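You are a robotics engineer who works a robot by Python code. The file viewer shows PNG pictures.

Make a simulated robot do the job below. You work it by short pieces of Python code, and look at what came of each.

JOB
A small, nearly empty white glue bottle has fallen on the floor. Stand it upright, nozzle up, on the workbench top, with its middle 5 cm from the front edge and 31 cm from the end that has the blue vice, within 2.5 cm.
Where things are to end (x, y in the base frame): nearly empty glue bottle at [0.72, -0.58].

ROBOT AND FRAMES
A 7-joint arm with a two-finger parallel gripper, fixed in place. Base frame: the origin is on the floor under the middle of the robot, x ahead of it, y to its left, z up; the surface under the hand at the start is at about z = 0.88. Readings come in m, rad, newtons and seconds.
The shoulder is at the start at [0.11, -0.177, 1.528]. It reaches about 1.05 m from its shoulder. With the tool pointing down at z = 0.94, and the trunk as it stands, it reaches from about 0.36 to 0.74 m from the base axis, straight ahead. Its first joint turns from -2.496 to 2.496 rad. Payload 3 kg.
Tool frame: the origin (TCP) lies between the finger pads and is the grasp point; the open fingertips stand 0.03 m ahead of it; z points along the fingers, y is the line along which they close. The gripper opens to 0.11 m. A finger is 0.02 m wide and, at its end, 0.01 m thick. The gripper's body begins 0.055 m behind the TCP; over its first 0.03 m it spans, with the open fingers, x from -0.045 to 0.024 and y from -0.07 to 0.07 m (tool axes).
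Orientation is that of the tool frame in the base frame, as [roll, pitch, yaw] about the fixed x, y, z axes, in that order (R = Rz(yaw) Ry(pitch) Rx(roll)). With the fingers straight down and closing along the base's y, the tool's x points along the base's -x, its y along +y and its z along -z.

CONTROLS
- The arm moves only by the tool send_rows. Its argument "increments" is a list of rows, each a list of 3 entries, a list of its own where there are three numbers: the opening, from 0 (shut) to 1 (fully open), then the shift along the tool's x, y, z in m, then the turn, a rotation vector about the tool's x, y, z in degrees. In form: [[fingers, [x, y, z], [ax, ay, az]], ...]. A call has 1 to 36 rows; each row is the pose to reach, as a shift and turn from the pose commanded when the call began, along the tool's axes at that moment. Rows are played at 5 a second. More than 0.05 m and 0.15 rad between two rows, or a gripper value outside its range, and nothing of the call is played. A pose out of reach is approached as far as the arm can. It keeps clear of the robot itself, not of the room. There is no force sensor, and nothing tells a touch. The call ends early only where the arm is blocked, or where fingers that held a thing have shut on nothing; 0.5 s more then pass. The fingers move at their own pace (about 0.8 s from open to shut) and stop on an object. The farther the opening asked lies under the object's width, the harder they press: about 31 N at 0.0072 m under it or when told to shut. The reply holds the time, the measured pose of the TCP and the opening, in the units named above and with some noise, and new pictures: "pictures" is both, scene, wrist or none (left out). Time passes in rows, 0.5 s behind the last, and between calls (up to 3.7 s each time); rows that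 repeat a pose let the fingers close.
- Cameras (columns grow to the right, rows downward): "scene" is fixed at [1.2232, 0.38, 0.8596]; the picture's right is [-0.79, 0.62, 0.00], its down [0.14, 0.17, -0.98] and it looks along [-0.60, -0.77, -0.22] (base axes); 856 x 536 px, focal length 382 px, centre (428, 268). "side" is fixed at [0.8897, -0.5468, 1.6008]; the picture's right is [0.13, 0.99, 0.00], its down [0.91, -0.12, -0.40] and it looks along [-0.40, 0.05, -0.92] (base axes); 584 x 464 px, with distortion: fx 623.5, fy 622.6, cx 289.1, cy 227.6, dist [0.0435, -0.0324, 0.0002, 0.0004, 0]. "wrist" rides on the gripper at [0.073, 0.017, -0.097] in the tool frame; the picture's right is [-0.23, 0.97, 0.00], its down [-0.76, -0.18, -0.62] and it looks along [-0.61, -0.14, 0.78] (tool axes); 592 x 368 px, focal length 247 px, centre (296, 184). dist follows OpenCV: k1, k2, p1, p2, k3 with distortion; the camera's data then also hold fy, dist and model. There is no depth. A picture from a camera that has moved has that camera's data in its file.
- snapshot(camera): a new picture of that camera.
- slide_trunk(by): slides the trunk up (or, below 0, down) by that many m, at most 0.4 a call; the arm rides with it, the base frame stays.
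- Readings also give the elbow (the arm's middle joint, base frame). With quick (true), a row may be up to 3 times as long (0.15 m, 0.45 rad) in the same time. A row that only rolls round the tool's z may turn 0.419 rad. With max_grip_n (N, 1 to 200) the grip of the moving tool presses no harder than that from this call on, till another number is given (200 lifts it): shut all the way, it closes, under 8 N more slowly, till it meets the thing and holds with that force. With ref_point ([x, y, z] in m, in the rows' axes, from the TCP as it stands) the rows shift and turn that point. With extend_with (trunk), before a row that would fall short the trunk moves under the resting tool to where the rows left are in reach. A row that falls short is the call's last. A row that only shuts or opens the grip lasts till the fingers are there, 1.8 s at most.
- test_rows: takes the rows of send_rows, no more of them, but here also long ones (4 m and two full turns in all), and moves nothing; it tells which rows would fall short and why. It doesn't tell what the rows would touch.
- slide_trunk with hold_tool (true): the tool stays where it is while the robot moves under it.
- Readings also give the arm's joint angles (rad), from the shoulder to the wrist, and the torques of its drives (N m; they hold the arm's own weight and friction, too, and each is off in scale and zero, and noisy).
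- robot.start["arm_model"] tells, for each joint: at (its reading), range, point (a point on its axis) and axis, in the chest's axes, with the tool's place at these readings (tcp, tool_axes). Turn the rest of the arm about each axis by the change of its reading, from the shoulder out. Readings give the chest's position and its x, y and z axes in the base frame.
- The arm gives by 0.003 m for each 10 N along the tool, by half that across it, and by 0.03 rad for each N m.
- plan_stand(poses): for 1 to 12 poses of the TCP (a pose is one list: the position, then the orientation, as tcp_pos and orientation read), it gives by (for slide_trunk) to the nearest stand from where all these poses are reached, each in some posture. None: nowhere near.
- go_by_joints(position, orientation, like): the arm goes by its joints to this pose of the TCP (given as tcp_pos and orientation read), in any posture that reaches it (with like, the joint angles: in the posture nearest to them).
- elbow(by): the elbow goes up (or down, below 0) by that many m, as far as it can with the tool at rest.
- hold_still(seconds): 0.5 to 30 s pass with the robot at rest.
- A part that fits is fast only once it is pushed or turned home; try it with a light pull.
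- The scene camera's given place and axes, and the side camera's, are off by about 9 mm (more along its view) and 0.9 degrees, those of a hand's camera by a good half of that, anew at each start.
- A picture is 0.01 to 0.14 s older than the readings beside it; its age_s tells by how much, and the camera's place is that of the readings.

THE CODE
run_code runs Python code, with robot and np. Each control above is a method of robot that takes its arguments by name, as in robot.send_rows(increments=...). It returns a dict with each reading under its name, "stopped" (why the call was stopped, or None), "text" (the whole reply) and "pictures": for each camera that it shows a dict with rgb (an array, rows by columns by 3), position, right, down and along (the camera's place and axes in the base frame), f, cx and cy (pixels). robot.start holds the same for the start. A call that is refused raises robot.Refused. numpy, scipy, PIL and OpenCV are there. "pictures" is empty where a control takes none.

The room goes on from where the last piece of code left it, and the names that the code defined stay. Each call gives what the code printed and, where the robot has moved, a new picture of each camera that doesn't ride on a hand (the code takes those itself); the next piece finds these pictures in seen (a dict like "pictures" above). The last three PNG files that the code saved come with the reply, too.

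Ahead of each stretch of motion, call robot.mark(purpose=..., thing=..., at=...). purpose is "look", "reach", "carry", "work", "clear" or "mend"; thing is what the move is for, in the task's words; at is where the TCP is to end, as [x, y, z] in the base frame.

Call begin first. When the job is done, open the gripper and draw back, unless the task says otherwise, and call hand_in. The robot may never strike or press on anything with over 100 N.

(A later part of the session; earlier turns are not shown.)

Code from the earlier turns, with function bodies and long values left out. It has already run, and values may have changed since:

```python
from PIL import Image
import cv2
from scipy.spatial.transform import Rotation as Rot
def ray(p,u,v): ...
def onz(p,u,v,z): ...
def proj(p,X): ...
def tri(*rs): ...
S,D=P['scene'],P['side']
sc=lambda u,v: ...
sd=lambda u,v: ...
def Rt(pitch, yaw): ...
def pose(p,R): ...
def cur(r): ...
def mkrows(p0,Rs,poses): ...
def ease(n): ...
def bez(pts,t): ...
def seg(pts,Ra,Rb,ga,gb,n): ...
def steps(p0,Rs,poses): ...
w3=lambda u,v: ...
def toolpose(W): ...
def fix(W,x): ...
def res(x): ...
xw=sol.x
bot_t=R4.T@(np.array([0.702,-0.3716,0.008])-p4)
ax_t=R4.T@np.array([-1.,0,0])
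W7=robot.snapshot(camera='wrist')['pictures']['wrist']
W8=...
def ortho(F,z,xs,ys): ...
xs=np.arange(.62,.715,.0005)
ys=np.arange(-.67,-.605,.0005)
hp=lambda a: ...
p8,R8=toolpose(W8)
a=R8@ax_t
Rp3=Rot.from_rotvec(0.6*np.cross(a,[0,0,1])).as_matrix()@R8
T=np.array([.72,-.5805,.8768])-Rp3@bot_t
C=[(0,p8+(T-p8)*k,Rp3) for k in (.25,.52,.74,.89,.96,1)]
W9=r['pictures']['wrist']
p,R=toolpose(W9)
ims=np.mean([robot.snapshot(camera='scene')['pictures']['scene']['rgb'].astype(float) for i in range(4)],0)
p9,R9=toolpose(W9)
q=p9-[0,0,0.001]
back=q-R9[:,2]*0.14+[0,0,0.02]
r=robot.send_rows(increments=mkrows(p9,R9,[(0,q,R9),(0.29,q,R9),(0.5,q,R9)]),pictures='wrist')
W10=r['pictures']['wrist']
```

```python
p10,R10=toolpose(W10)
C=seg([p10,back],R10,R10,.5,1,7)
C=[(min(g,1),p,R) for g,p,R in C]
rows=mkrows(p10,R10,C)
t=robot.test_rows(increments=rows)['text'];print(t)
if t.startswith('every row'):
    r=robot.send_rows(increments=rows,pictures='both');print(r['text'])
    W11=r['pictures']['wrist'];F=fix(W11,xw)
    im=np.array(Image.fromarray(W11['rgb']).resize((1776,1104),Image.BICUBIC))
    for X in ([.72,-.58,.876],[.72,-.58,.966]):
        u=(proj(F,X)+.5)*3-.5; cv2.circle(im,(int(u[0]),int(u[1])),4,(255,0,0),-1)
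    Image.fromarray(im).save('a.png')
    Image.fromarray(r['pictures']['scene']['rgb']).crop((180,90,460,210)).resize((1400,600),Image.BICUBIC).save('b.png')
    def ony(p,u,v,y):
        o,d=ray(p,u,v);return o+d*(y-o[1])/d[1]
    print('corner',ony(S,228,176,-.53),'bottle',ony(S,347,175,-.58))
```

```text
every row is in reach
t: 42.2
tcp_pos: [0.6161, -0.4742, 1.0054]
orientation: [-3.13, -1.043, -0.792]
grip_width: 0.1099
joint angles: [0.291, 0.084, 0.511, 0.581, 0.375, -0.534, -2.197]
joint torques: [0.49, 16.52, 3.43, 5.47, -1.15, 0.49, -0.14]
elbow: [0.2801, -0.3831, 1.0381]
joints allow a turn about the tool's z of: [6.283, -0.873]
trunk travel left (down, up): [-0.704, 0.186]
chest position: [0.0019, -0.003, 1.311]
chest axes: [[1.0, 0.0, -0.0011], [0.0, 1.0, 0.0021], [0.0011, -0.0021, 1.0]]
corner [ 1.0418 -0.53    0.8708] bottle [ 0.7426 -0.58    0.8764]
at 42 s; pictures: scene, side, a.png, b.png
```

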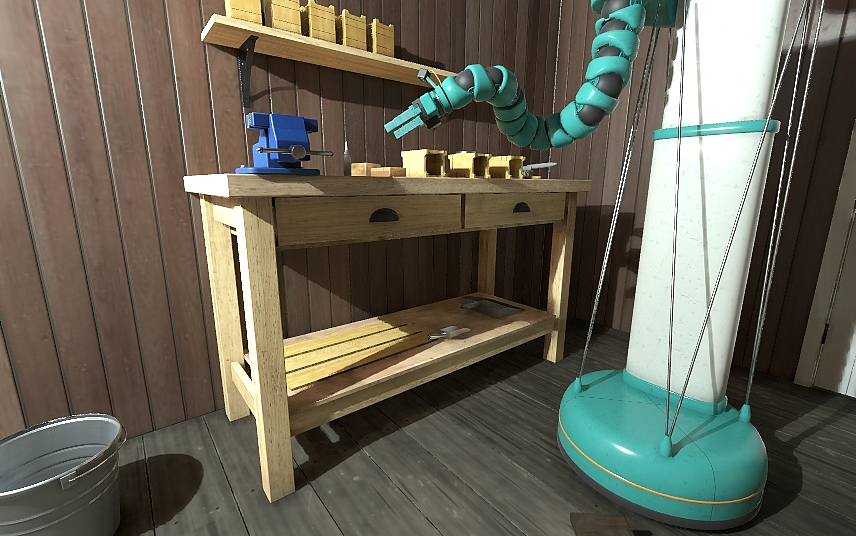

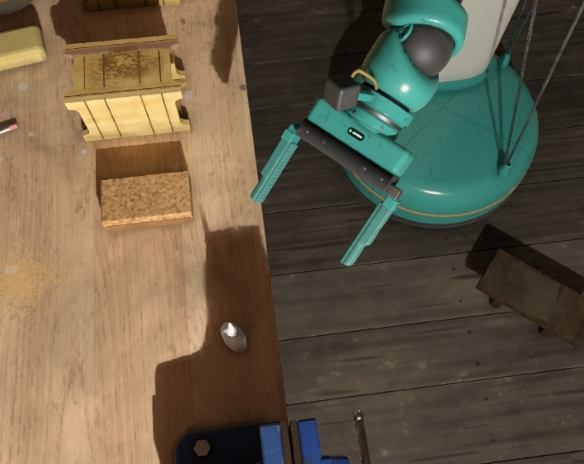

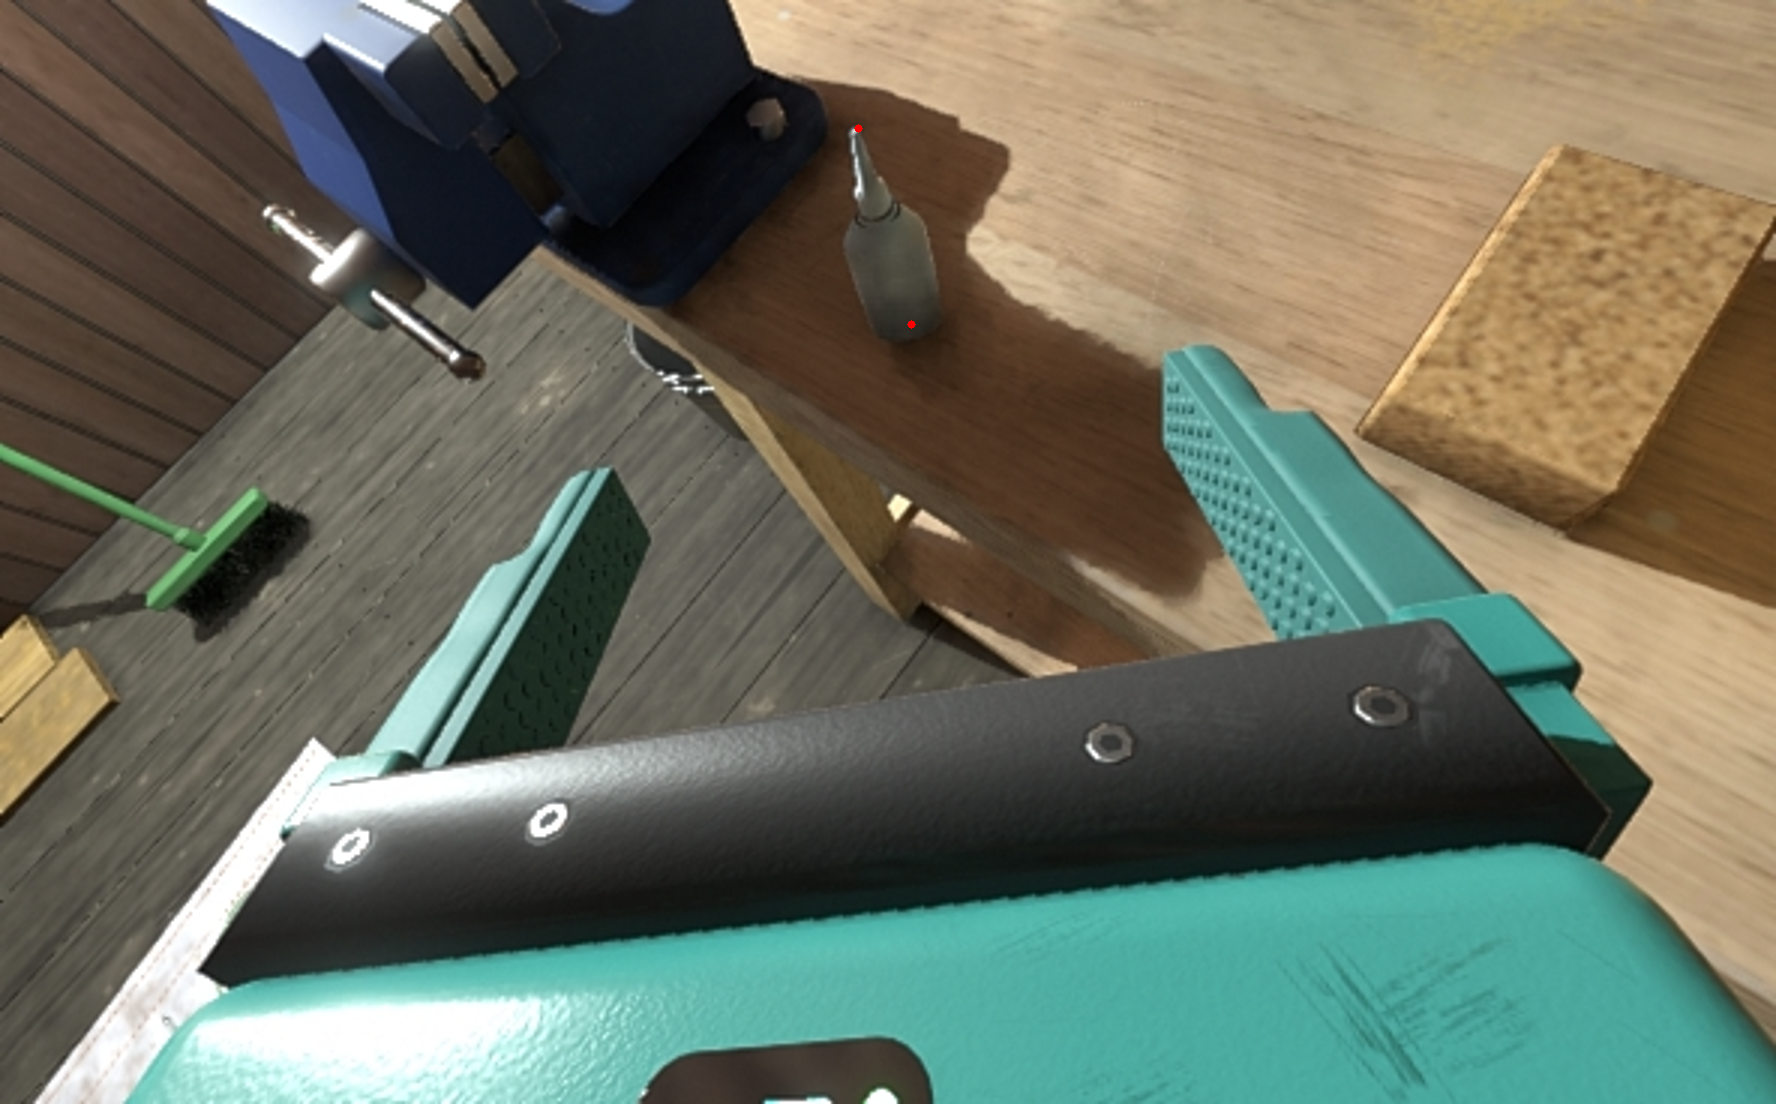

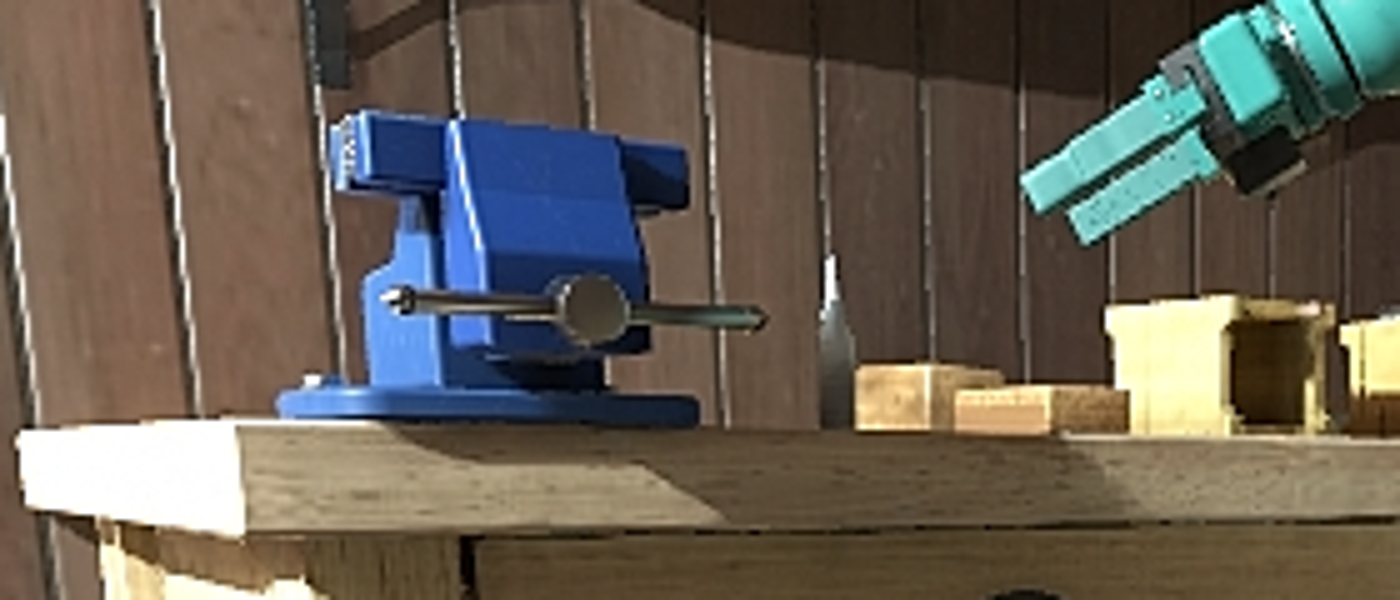

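Request:
hand_in()

```text
Handed in.
```

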